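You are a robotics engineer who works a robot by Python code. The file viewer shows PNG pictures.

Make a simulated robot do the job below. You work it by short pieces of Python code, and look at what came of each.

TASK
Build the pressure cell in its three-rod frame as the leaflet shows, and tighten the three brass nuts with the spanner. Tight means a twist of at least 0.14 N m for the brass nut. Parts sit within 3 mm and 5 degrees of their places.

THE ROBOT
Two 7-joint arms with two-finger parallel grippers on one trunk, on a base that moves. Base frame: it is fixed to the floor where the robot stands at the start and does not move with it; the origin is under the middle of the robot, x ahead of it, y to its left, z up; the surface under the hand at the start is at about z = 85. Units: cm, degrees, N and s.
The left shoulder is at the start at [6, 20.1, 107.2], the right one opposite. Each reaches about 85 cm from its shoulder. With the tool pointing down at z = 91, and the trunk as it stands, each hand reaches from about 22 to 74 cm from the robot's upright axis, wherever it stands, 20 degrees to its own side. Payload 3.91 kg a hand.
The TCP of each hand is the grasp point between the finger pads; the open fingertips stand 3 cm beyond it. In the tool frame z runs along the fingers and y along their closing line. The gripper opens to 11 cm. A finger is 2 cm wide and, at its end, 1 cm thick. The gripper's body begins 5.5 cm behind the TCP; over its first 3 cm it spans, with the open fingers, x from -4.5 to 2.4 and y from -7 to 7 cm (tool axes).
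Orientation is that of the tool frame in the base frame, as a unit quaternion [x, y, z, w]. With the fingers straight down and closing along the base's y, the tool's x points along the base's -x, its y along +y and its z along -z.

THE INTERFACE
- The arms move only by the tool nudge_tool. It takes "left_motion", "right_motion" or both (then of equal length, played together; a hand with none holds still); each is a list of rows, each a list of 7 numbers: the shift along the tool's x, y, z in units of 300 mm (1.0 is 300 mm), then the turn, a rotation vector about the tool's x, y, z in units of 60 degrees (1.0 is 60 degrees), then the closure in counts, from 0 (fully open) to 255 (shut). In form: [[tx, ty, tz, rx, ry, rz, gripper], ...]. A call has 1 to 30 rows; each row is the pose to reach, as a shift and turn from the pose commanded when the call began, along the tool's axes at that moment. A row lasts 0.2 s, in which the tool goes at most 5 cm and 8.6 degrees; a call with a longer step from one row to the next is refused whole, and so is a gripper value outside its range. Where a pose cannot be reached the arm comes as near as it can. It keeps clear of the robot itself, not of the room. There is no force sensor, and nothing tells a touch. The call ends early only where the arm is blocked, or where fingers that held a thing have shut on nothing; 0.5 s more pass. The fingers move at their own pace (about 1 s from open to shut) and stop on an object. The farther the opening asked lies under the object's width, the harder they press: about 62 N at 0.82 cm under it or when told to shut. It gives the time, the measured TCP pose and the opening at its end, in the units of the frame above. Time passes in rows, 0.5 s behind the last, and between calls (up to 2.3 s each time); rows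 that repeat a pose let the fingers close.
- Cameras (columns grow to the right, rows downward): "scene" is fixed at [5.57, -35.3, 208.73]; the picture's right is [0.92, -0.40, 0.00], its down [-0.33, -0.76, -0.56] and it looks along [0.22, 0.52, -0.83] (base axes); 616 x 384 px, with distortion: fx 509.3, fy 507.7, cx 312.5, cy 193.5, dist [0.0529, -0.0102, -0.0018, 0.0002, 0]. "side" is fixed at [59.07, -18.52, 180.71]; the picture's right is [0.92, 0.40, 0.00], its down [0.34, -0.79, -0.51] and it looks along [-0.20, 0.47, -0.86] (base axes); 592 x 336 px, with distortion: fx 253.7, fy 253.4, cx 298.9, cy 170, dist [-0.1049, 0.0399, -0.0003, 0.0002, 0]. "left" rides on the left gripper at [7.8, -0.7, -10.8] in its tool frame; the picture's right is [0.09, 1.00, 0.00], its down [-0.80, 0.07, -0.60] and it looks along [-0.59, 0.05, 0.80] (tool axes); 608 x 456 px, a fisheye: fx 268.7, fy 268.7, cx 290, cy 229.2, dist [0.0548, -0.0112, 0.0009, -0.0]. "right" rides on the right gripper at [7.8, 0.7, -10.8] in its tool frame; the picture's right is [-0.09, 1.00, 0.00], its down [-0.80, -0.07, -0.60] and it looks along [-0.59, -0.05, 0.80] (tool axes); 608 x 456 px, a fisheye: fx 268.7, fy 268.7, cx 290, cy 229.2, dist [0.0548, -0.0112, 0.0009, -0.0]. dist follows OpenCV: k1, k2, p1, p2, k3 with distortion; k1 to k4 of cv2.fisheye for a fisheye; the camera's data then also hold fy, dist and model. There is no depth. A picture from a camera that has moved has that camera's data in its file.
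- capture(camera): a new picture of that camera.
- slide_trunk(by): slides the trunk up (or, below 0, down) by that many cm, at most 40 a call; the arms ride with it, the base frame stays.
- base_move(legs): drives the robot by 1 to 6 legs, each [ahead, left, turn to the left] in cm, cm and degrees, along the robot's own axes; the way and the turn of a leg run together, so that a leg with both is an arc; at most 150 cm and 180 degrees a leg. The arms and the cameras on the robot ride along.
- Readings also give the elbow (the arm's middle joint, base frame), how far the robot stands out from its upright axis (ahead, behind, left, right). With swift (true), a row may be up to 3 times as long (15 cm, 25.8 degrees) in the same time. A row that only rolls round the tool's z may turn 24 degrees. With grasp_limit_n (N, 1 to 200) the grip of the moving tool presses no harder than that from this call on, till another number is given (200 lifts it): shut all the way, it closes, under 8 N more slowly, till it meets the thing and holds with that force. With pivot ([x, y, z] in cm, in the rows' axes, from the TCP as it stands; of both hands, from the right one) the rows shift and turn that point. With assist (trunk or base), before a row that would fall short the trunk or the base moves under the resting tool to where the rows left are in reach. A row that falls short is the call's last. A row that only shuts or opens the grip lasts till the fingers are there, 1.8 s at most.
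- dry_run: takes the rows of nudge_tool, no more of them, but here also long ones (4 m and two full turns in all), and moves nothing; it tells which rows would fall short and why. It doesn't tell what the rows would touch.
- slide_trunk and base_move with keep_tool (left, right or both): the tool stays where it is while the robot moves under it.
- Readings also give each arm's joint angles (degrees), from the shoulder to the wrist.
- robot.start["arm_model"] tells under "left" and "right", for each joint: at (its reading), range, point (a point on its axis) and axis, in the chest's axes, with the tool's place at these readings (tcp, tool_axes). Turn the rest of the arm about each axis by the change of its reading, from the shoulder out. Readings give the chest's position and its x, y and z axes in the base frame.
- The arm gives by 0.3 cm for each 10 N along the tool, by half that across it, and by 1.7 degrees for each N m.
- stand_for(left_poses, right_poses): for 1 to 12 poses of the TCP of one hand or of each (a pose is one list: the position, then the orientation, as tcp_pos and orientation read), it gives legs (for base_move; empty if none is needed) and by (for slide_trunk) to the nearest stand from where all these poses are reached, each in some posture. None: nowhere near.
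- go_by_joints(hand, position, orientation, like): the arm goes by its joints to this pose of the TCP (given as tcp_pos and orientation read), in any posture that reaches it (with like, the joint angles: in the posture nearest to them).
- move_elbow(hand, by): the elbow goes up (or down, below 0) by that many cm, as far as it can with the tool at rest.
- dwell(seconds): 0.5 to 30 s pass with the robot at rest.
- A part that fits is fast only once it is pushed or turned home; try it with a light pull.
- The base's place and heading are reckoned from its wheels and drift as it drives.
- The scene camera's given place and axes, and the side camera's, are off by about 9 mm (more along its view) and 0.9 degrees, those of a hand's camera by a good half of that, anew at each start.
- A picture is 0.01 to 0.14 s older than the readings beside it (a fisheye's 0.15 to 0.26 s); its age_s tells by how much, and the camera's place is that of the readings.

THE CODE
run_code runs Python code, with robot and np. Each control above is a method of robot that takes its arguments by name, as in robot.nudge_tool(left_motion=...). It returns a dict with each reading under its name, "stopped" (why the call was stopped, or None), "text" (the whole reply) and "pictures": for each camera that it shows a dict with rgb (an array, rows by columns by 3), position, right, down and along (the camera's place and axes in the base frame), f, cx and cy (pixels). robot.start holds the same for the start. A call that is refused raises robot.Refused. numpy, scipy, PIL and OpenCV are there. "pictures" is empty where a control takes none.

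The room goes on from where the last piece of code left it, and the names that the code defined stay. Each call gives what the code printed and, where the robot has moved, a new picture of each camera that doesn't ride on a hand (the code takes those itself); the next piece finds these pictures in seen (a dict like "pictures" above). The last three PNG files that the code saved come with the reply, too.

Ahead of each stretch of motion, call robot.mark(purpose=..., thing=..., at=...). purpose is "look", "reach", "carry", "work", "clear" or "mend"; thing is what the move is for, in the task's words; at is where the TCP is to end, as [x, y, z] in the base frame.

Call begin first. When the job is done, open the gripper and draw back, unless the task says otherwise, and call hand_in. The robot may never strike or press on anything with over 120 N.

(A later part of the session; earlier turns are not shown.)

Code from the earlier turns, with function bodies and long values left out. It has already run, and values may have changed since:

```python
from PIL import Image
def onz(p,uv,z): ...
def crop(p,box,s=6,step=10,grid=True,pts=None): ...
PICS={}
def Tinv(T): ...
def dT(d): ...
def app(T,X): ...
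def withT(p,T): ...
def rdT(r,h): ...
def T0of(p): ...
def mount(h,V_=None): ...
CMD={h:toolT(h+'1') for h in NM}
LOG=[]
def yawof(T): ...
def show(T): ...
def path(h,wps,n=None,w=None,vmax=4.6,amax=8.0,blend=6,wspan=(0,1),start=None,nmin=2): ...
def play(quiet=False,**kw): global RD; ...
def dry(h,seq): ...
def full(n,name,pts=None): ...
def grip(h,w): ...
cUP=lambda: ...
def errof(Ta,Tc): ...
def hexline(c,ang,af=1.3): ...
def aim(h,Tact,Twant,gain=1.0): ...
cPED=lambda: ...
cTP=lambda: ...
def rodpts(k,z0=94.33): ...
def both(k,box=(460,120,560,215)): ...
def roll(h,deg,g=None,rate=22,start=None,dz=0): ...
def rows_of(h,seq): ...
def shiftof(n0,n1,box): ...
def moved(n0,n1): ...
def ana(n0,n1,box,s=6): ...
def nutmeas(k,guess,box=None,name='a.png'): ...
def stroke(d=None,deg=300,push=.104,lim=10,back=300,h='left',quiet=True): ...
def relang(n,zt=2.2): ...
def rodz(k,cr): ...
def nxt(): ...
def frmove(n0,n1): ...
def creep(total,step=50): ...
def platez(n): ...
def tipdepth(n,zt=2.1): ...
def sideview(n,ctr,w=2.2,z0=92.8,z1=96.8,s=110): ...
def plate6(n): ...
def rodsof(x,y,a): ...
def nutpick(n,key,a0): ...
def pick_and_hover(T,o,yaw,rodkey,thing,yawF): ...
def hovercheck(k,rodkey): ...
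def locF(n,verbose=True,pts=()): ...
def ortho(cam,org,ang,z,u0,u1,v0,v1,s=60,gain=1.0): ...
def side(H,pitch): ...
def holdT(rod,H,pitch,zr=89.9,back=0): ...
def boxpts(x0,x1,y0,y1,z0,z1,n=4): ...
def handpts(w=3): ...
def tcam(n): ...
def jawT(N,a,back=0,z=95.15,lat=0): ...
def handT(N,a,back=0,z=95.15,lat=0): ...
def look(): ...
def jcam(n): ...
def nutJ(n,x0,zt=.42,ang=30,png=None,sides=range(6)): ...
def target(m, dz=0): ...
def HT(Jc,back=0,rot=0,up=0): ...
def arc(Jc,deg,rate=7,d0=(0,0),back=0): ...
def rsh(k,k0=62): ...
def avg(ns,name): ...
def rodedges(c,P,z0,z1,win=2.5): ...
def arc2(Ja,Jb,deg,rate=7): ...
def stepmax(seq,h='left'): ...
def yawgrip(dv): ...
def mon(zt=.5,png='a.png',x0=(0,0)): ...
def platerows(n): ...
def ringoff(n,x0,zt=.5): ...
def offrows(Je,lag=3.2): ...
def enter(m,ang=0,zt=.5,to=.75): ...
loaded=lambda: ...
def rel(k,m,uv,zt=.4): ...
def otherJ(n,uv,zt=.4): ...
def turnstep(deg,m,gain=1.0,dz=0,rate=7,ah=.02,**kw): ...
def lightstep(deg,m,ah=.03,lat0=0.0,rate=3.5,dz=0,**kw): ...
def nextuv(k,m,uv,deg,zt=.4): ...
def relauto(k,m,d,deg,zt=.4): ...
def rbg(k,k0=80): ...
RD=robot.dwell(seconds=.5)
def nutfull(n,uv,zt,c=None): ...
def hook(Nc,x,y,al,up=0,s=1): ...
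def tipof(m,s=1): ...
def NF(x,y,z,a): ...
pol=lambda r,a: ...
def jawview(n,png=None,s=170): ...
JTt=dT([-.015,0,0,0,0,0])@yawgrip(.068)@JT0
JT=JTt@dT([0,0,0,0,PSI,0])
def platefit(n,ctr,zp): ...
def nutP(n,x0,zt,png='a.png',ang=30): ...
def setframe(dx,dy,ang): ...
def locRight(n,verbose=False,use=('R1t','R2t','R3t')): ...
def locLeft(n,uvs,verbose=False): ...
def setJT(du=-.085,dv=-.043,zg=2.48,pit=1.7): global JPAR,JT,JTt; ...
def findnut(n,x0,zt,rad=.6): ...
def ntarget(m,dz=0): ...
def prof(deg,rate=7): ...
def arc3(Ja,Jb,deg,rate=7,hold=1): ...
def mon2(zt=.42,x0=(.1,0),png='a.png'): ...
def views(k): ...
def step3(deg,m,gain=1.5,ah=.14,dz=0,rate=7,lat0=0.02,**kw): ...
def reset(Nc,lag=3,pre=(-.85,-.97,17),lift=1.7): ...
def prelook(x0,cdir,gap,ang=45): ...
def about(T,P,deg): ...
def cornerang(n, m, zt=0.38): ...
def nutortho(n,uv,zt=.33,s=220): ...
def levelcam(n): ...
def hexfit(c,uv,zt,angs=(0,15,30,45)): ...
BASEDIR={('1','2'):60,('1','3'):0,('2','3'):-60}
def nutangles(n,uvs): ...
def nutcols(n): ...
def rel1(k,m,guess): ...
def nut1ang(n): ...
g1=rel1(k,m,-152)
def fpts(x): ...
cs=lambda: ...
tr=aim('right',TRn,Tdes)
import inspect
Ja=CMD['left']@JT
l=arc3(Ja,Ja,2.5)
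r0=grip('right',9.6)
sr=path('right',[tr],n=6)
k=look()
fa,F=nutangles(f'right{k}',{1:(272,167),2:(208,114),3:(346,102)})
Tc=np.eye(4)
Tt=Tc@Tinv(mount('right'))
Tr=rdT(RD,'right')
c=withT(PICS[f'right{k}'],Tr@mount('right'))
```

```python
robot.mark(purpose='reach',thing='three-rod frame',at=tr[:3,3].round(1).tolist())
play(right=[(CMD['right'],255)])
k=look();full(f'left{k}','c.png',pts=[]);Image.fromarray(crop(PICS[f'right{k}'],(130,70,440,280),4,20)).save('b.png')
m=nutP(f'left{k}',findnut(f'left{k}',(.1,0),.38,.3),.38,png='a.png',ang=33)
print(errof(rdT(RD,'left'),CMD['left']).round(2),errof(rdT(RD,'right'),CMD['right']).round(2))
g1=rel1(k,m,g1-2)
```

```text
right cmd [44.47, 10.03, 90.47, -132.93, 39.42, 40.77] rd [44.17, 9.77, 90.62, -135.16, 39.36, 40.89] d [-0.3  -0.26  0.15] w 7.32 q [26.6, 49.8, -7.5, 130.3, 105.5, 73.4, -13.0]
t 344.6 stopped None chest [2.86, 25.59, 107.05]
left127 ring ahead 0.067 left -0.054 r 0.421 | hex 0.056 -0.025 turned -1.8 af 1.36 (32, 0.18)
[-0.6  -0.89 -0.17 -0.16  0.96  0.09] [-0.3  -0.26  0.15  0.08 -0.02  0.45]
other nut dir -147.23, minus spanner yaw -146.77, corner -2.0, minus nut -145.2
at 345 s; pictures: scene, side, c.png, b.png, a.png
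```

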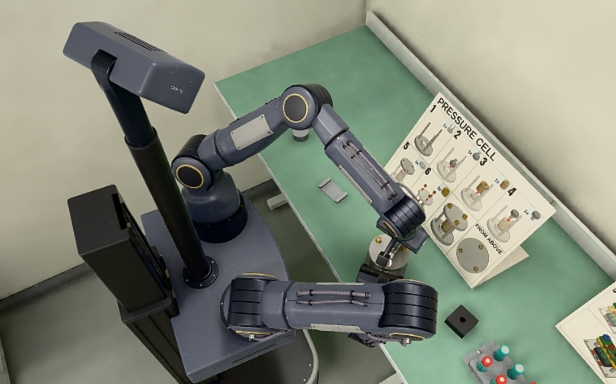

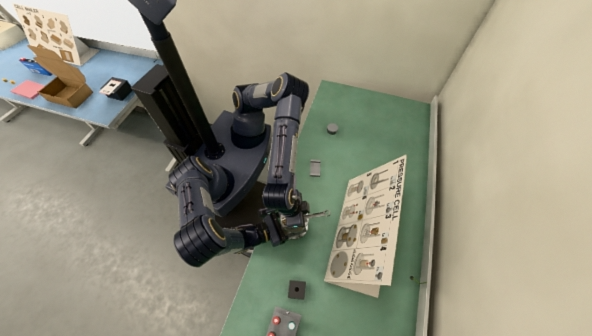

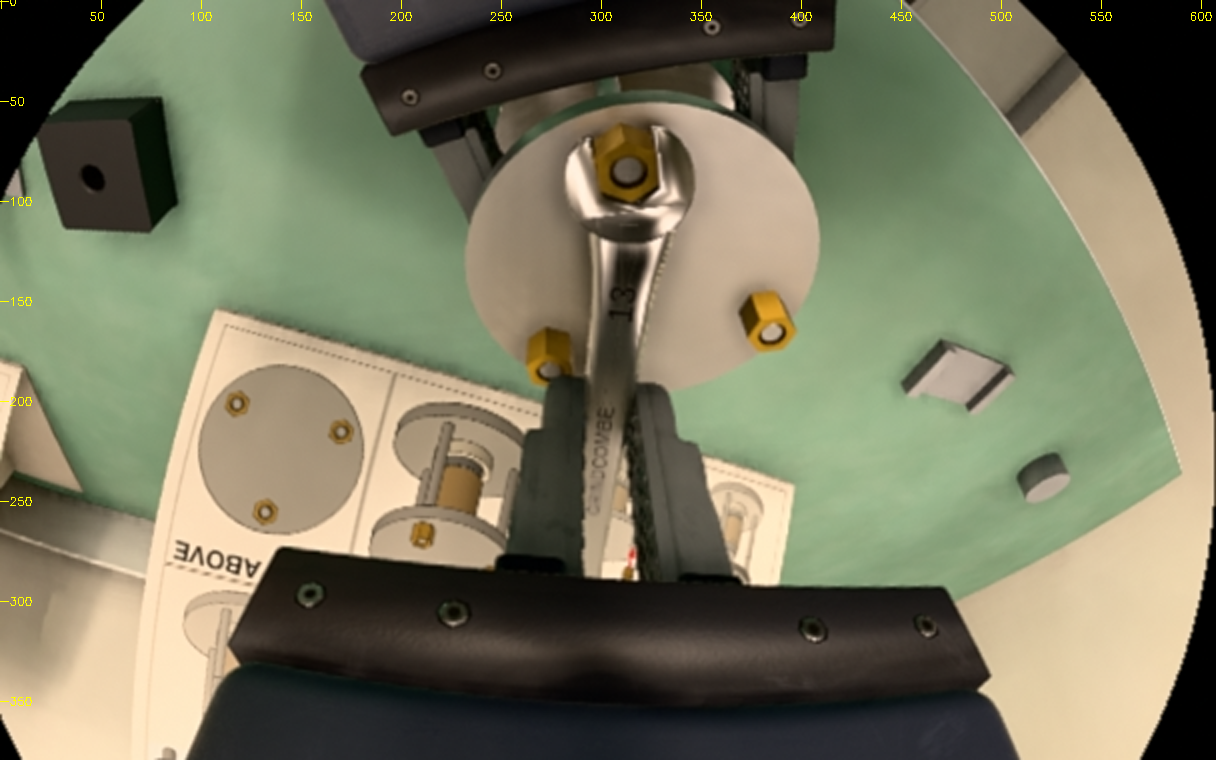

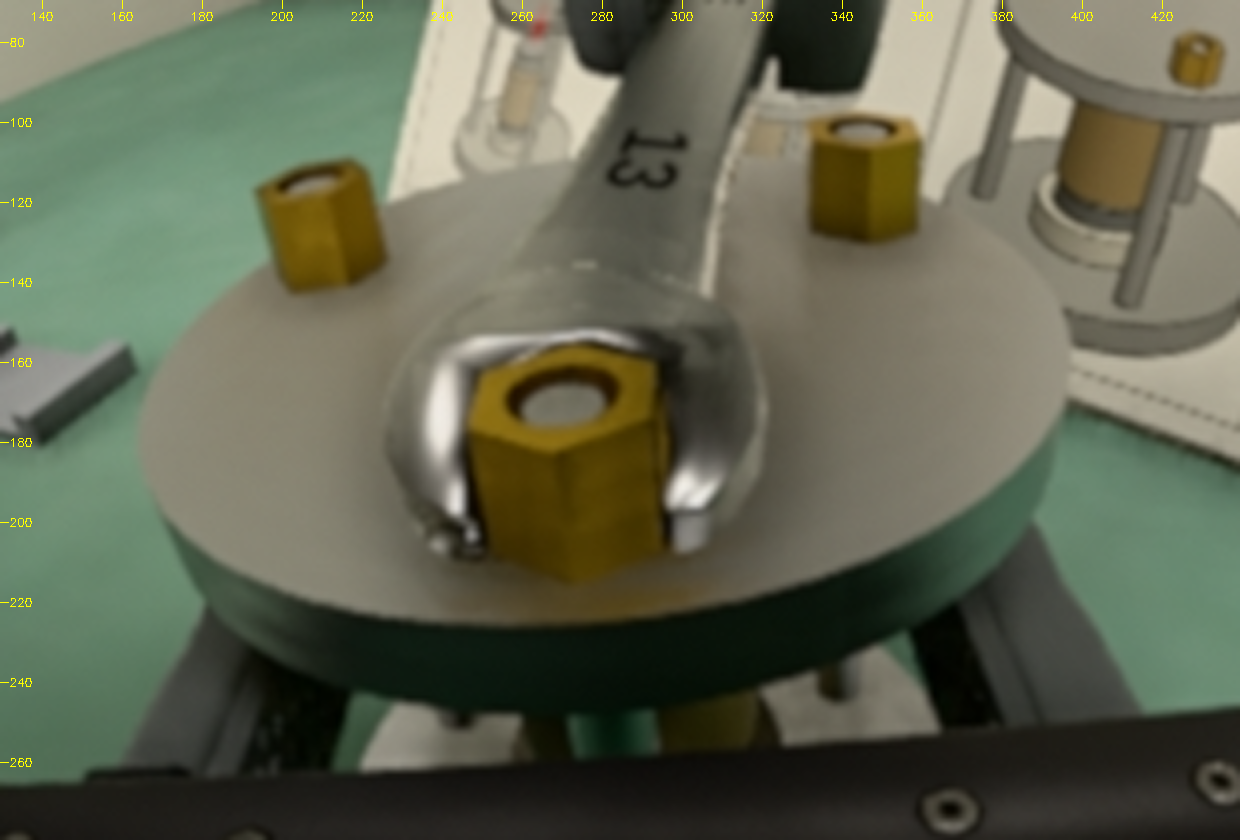

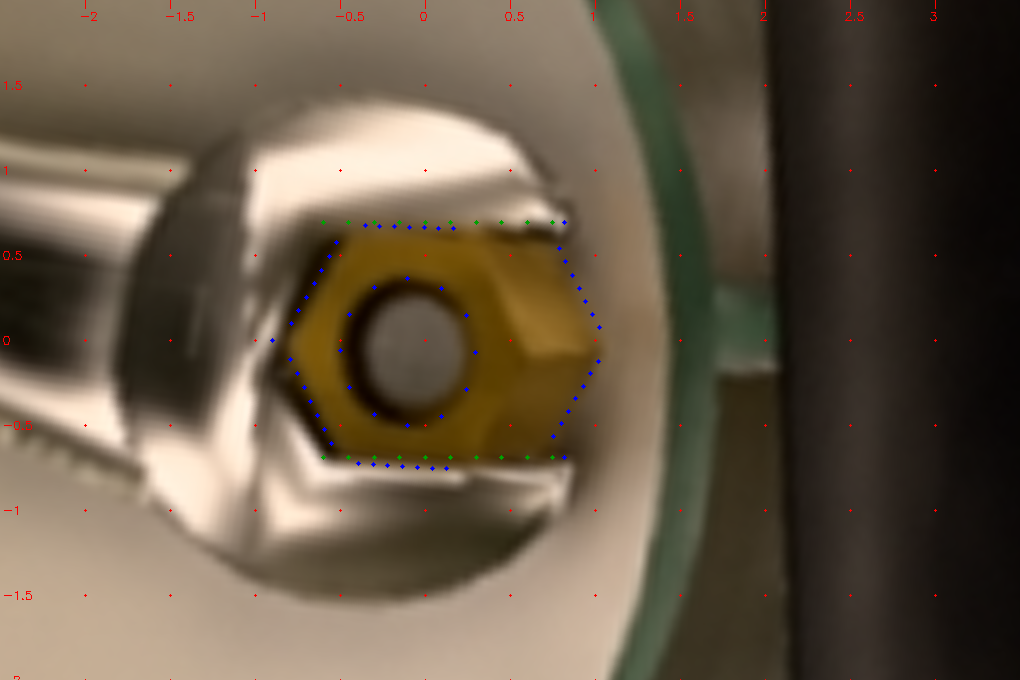

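```python
print(JT.round(3)); print(show(CMD['left']),show(CMD['left']@JT),show(CMD['left']@JTt))
Tl=rdT(RD,'left')
for p in ([1,.635,3],[-1,.635,3],[1,-.635,3],[-1,-.635,3],[1,1.635,3],[-1,1.635,3],[1,-1.635,3],[-1,-1.635,3]): print(p,app(Tl,np.array(p,float)).round(2))
for c_,r_ in LOG[-16:]:
    print(round(r_['time'],1) if 'time' in r_ else '',show(c_['left']@JT),errof(rdT(r_,'left'),c_['left']).round(2))
```

```text
[[ 0.915  0.269  0.302  6.834]
 [-0.258  0.963 -0.076 -0.342]
 [-0.311 -0.008  0.95   2.275]
 [ 0.     0.     0.     1.   ]]
[47.64, 10.82, 99.56, 27.52, 12.74, 11.9] [42.52, 7.98, 95.35, 43.91, -0.45, -0.15] [42.52, 7.98, 95.35, 43.85, 11.29, 11.14]
[1, 0.635, 3] [46.61 10.67 96.28]
[-1, 0.635, 3] [48.3  11.55 96.9 ]
[1, -0.635, 3] [47.22  9.56 96.19]
[-1, -0.635, 3] [48.91 10.44 96.81]
[1, 1.635, 3] [46.13 11.55 96.35]
[-1, 1.635, 3] [47.81 12.42 96.97]
[1, -1.635, 3] [47.7   8.69 96.12]
[-1, -1.635, 3] [49.39  9.57 96.74]
 [42.04, 14.17, 95.32, 51.37, -0.24, -0.32] [-0.51 -0.59 -0.23  0.01  0.31  0.25]
 [42.09, 14.15, 95.32, 1.37, -0.45, -0.42] [-0.52 -0.63 -0.13  0.02  0.67 -0.12]
 [42.15, 14.08, 95.32, -70.63, -0.49, -0.38] [-0.68 -0.69 -0.16  0.13  0.62 -0.67]
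 [41.78, 16.14, 95.45, 95.16, -0.4, -0.15] [-0.62 -0.69 -0.19 -0.66  0.29  0.36]
 [41.7, 15.16, 95.45, 115.85, -0.38, -0.12] [-0.57 -0.69 -0.24 -0.61  0.49  0.31]
 [42.09, 14.56, 95.45, 65.35, -0.38, -0.18] [ 0.07 -0.39 -0.1   2.68  2.09  0.33]
 [41.61, 14.65, 95.45, 92.57, -0.31, -0.26] [-0.32 -0.5  -0.14  0.09  0.98 -0.31]
 [43.35, 9.69, 95.44, 58.9, -0.38, -0.19] [-0.54 -0.71 -0.25 -0.07  0.36  0.29]
 [43.11, 9.13, 95.35, 59.11, -0.45, -0.15] [-0.58 -0.67 -0.23 -0.29  0.43  0.25]
 [42.91, 8.32, 95.35, 47.41, -0.45, -0.15] [-0.59 -0.69 -0.22 -0.33  0.53  0.46]
 [42.54, 7.93, 95.35, 29.91, -0.45, -0.15] [-0.35 -0.55 -0.22  0.39  0.62  0.08]
 [42.54, 7.93, 95.35, 23.91, -0.45, -0.15] [-0.39 -0.63 -0.17  0.54  0.87  0.04]
 [42.52, 7.98, 95.35, 46.41, -0.45, -0.15] [-0.55 -0.75 -0.04 -1.02  0.73 -0.32]
 [42.52, 7.98, 95.35, 43.91, -0.45, -0.15] [-0.6  -0.91 -0.17 -0.16  0.96  0.09]
 [42.52, 7.98, 95.35, 43.91, -0.45, -0.15] [-0.6  -0.89 -0.17 -0.16  0.96  0.09]
 [42.52, 7.98, 95.35, 43.91, -0.45, -0.15] [-0.6  -0.89 -0.17 -0.16  0.96  0.09]
at 345 s; pictures: none, as the robot has not moved
```

```python
K0=127
def rbg2(k,k0=None):
    o=[]
    for b in((465,90,555,195),(85,115,160,185),(370,45,465,110)):
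        try:o.append(shiftof(f'right{k0 or K0}',f'right{k}',b)[0].round(2).tolist())
        except Exception as e:o.append(None)
    return [[round(v,2) for v in x] if x else None for x in o]
def rfr(k,k0=None):
    o=[]
    for b in((185,100,235,150),(160,150,200,215),(365,140,405,215)):
        try:o.append(shiftof(f'right{k0 or K0}',f'right{k}',b)[0].round(2).tolist())
        except Exception as e:o.append(None)
    return [[round(v,2) for v in x] if x else None for x in o]
def mon3(zt=.38,x0=(.1,0),png='a.png'):
    k=look();m=nutP(f'left{k}',findnut(f'left{k}',x0,zt,.3),zt,png=png,ang=33)
    P=(CMD['left']@JT@dT([m[0],-m[1],0,0,0,0]))[:2,3];e=errof(rdT(RD,'left'),CMD['left'])
    print(k,'a %.1f'%yawof(CMD['left']@JT),'rd-cmd',e.round(2),'pivot',P.round(2),'w',RD['left_width'],RD['right_width'],'R',errof(rdT(RD,'right'),CMD['right']).round(2),'\n bg',rbg2(k),'frame',rfr(k))
    Image.fromarray(crop(PICS[f'right{k}'],(130,50,440,260),4,20)).save('b.png')
    return k,m
Ja=CMD['left']@JT;Jb=Ja@dT([-.1,0.04,0,0,0,0])
rows=arc3(Ja,Jb,-24)
print(dry(left=rows))
robot.mark(purpose='mend',thing='brass nut',at=rows[-1][0][:3,3].round(1).tolist())
play(left=rows,quiet=True)
k,m=mon3();full(f'left{k}','c.png',pts=[])
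```

```text
Traceback (most recent call last):
  File "code170", line 23, in <module>
    print(dry(left=rows))
          ~~~^^^^^^^^^^^
TypeError: dry() got an unexpected keyword argument 'left'
at 345 s; pictures: none, as the robot has not moved
```

```python
robot.mark(purpose='mend',thing='brass nut',at=rows[-1][0][:3,3].round(1).tolist())
play(left=rows,quiet=True)
k,m=mon3();full(f'left{k}','c.png',pts=[])
```

```text
left128 ring ahead 0.059 left -0.081 r 0.415 | hex 0.106 -0.069 turned 2.0 af 1.38 (29, 0.08)
128 a 67.9 rd-cmd [-0.54 -0.7  -0.19 -0.66  0.64  0.07] pivot [42.47  8.05] w 1.27 7.32 R [-0.3  -0.24  0.15  0.15 -0.14  0.32] 
 bg [[0.76, 0.44], [0.54, -0.45], [0.79, 0.13]] frame [[0.18, 0.08], [0.2, 0.04], [0.24, 0.14]]
at 346 s; pictures: scene, side, a.png, b.png, c.png
```

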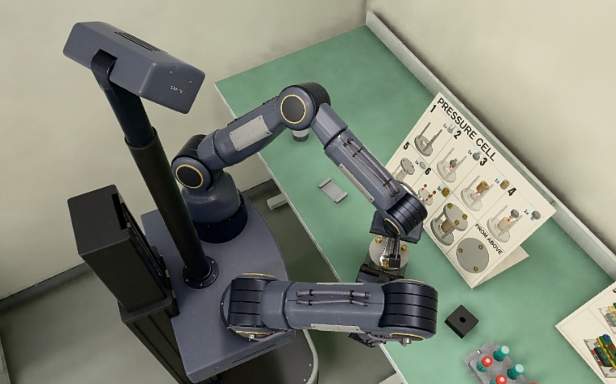

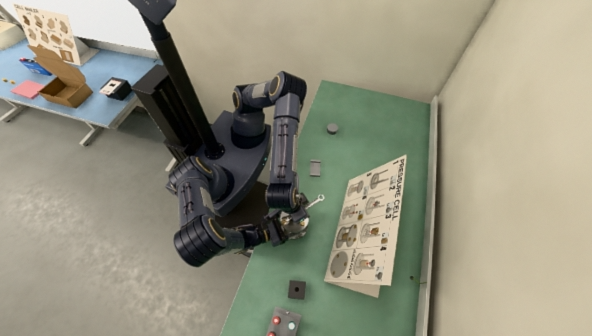

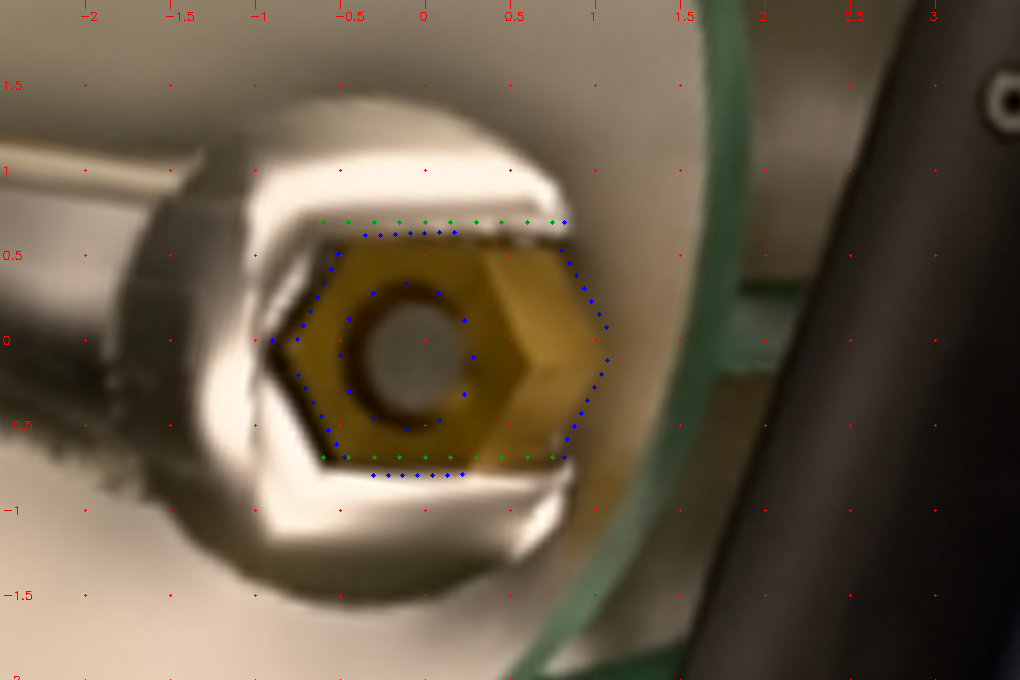

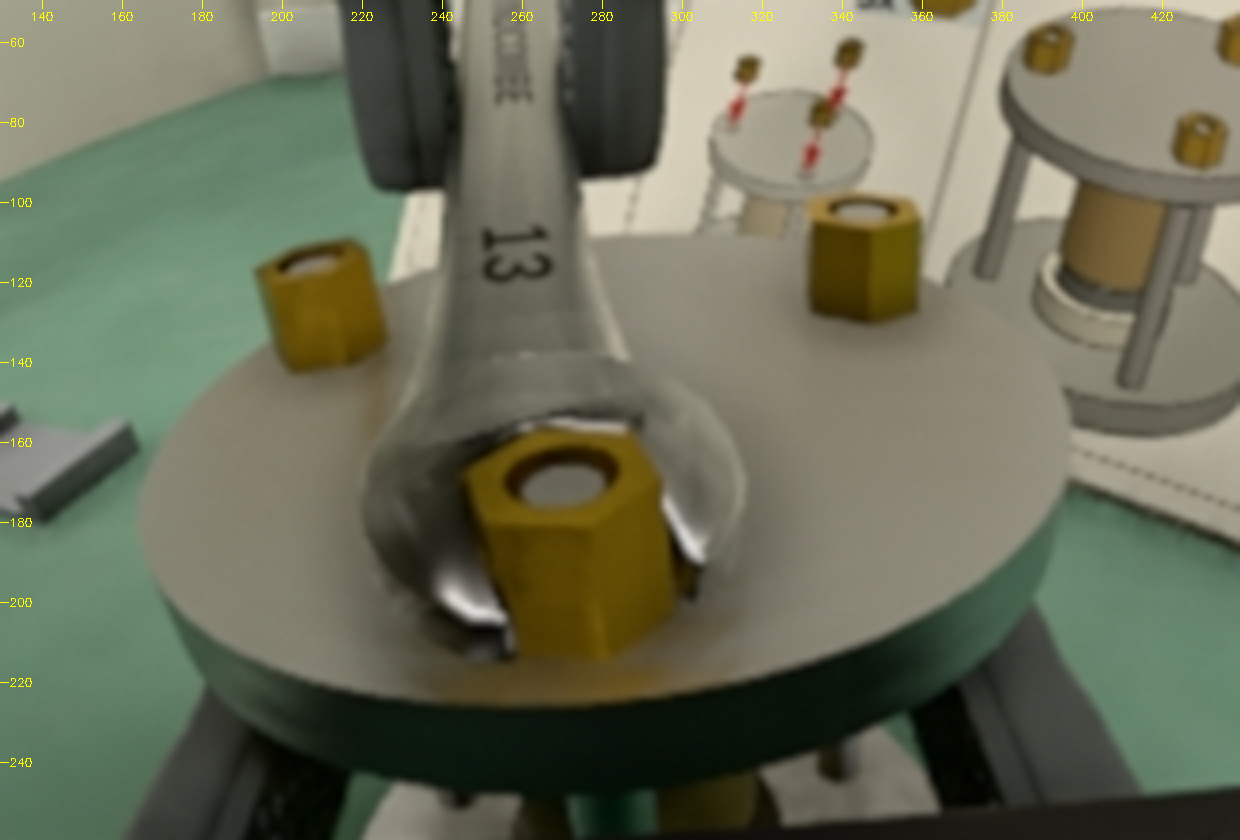

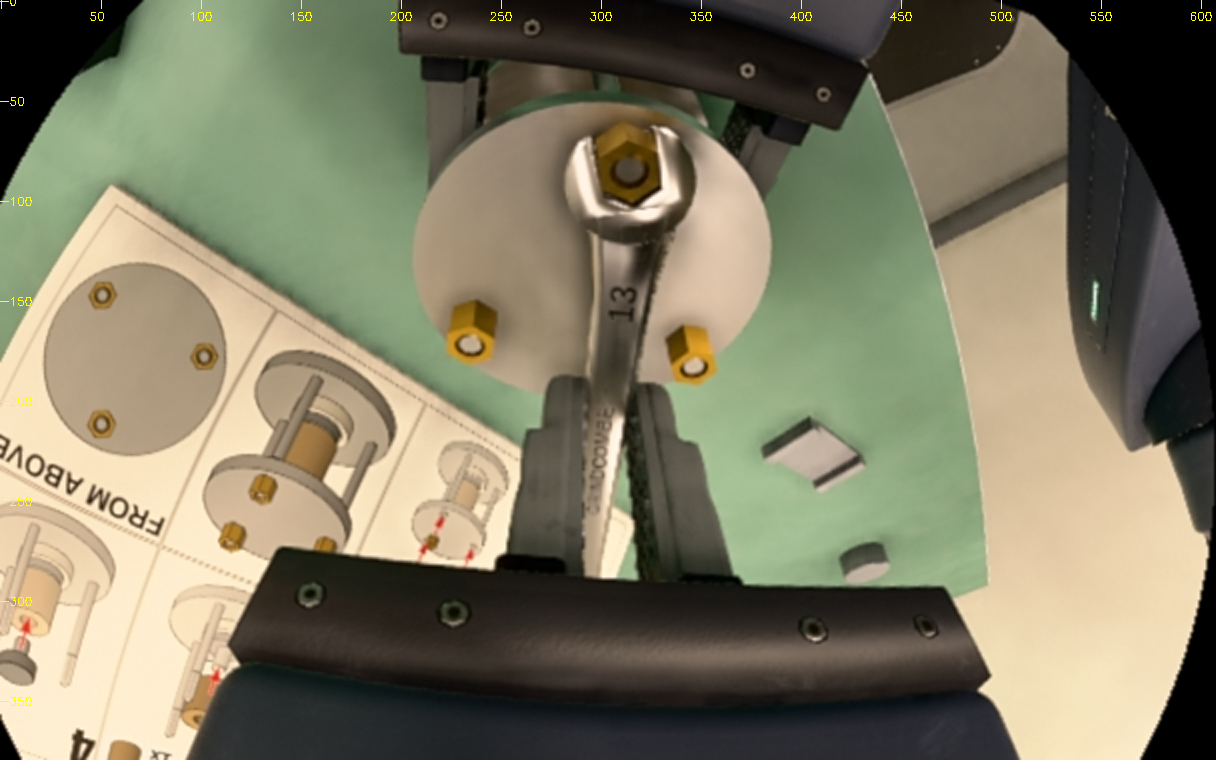

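```python
print(show(CMD['left']@JT));g1=rel1(k,m,-174)
Ja=CMD['left']@JT;Jb=Ja.copy();Jb[:2,3]=[42.68,8.12]
rows=arc3(Ja,Jb,39)
robot.mark(purpose='work',thing='brass nut',at=rows[-1][0][:3,3].round(1).tolist())
play(left=rows,quiet=True)
k,m=mon3();full(f'left{k}','c.png',pts=[]);g1=rel1(k,m,g1+36)
```

```text
[42.57, 8.08, 95.35, 67.91, -0.45, -0.15]
other nut dir -169.66, minus spanner yaw -168.97, corner -5.0, minus nut -164.7
left129 ring ahead 0.170 left 0.028 r 0.423 | hex 0.199 0.031 turned 3.4 af 1.25 (40, 0.12)
129 a 28.9 rd-cmd [-0.59 -0.69 -0.25 -0.27  0.76 -0.01] pivot [42.55  8.01] w 1.28 7.32 R [-0.25 -0.23  0.15 -0.36 -0.12  0.29] 
 bg [[-1.65, -0.85], [-2.38, 1.3], [-1.68, 0.57]] frame [[-0.6, -0.02], [-0.7, -0.08], [-0.17, 0.06]]
other nut dir -133.35, minus spanner yaw -133.59, corner 4.5, minus nut -137.9
at 348 s; pictures: scene, side, a.png, b.png, c.png
```

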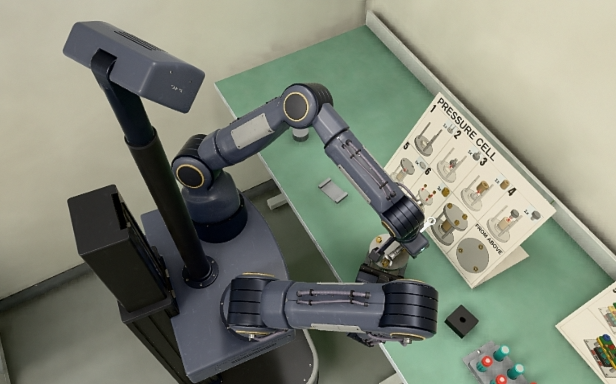

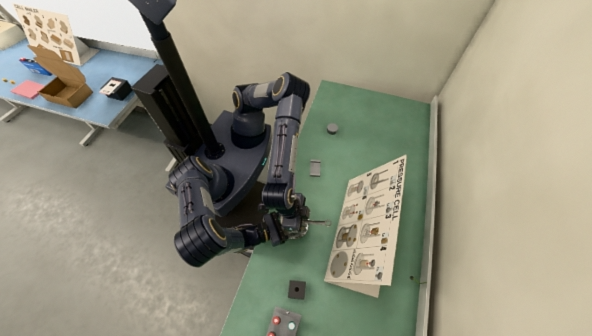

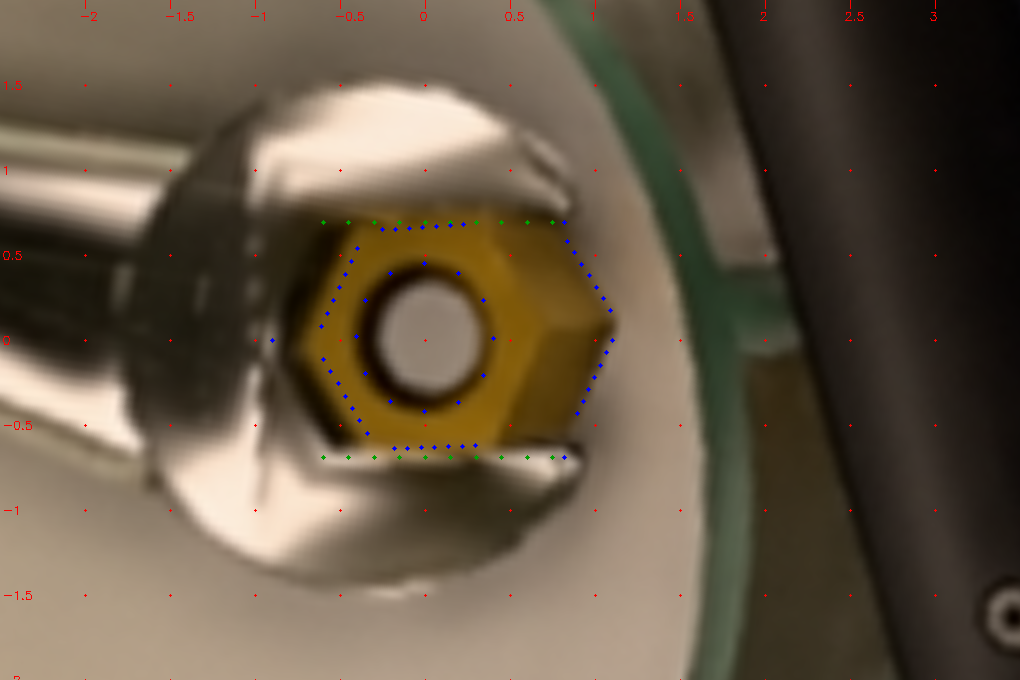

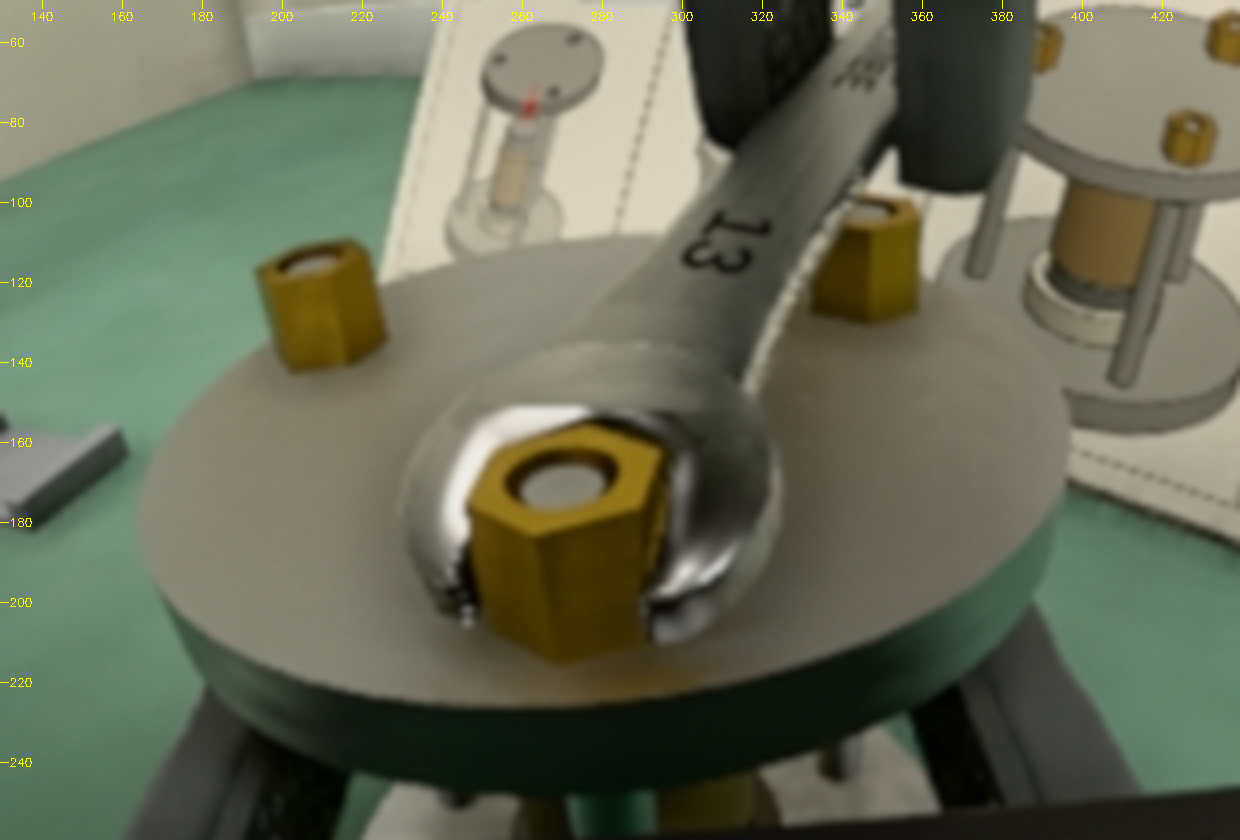

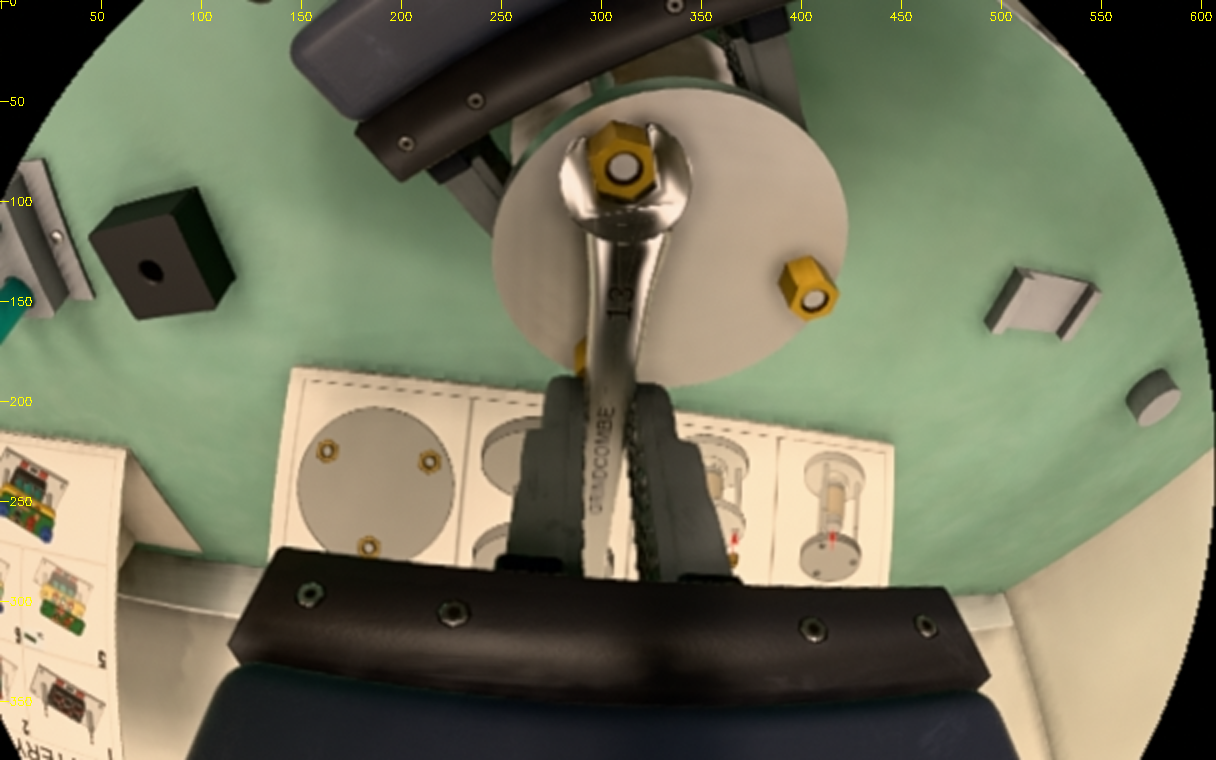

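```python
Ja=CMD['left']@JT
rows=arc3(Ja,Ja,12,rate=5)
robot.mark(purpose='work',thing='brass nut',at=rows[-1][0][:3,3].round(1).tolist())
play(left=rows,quiet=True)
k,m=mon3();full(f'left{k}','c.png',pts=[]);g1=rel1(k,m,g1+8)
```

```text
left130 ring ahead 0.189 left 0.111 r 0.422 | hex 0.219 0.127 turned 3.7 af 1.25 (44, 0.23)
130 a 16.9 rd-cmd [-0.64 -0.71 -0.17 -0.25  0.74 -0.08] pivot [42.53  7.96] w 1.28 7.32 R [-0.25 -0.23  0.15 -0.83 -0.04  0.37] 
 bg [[-2.62, -1.41], [-3.18, 1.72], [-2.86, -0.32]] frame [[-0.72, 0.0], [-1.34, -0.38], [-0.24, -0.13]]
other nut dir -121.75, minus spanner yaw -122.70, corner 5.0, minus nut -126.8
at 350 s; pictures: scene, side, a.png, b.png, c.png
```

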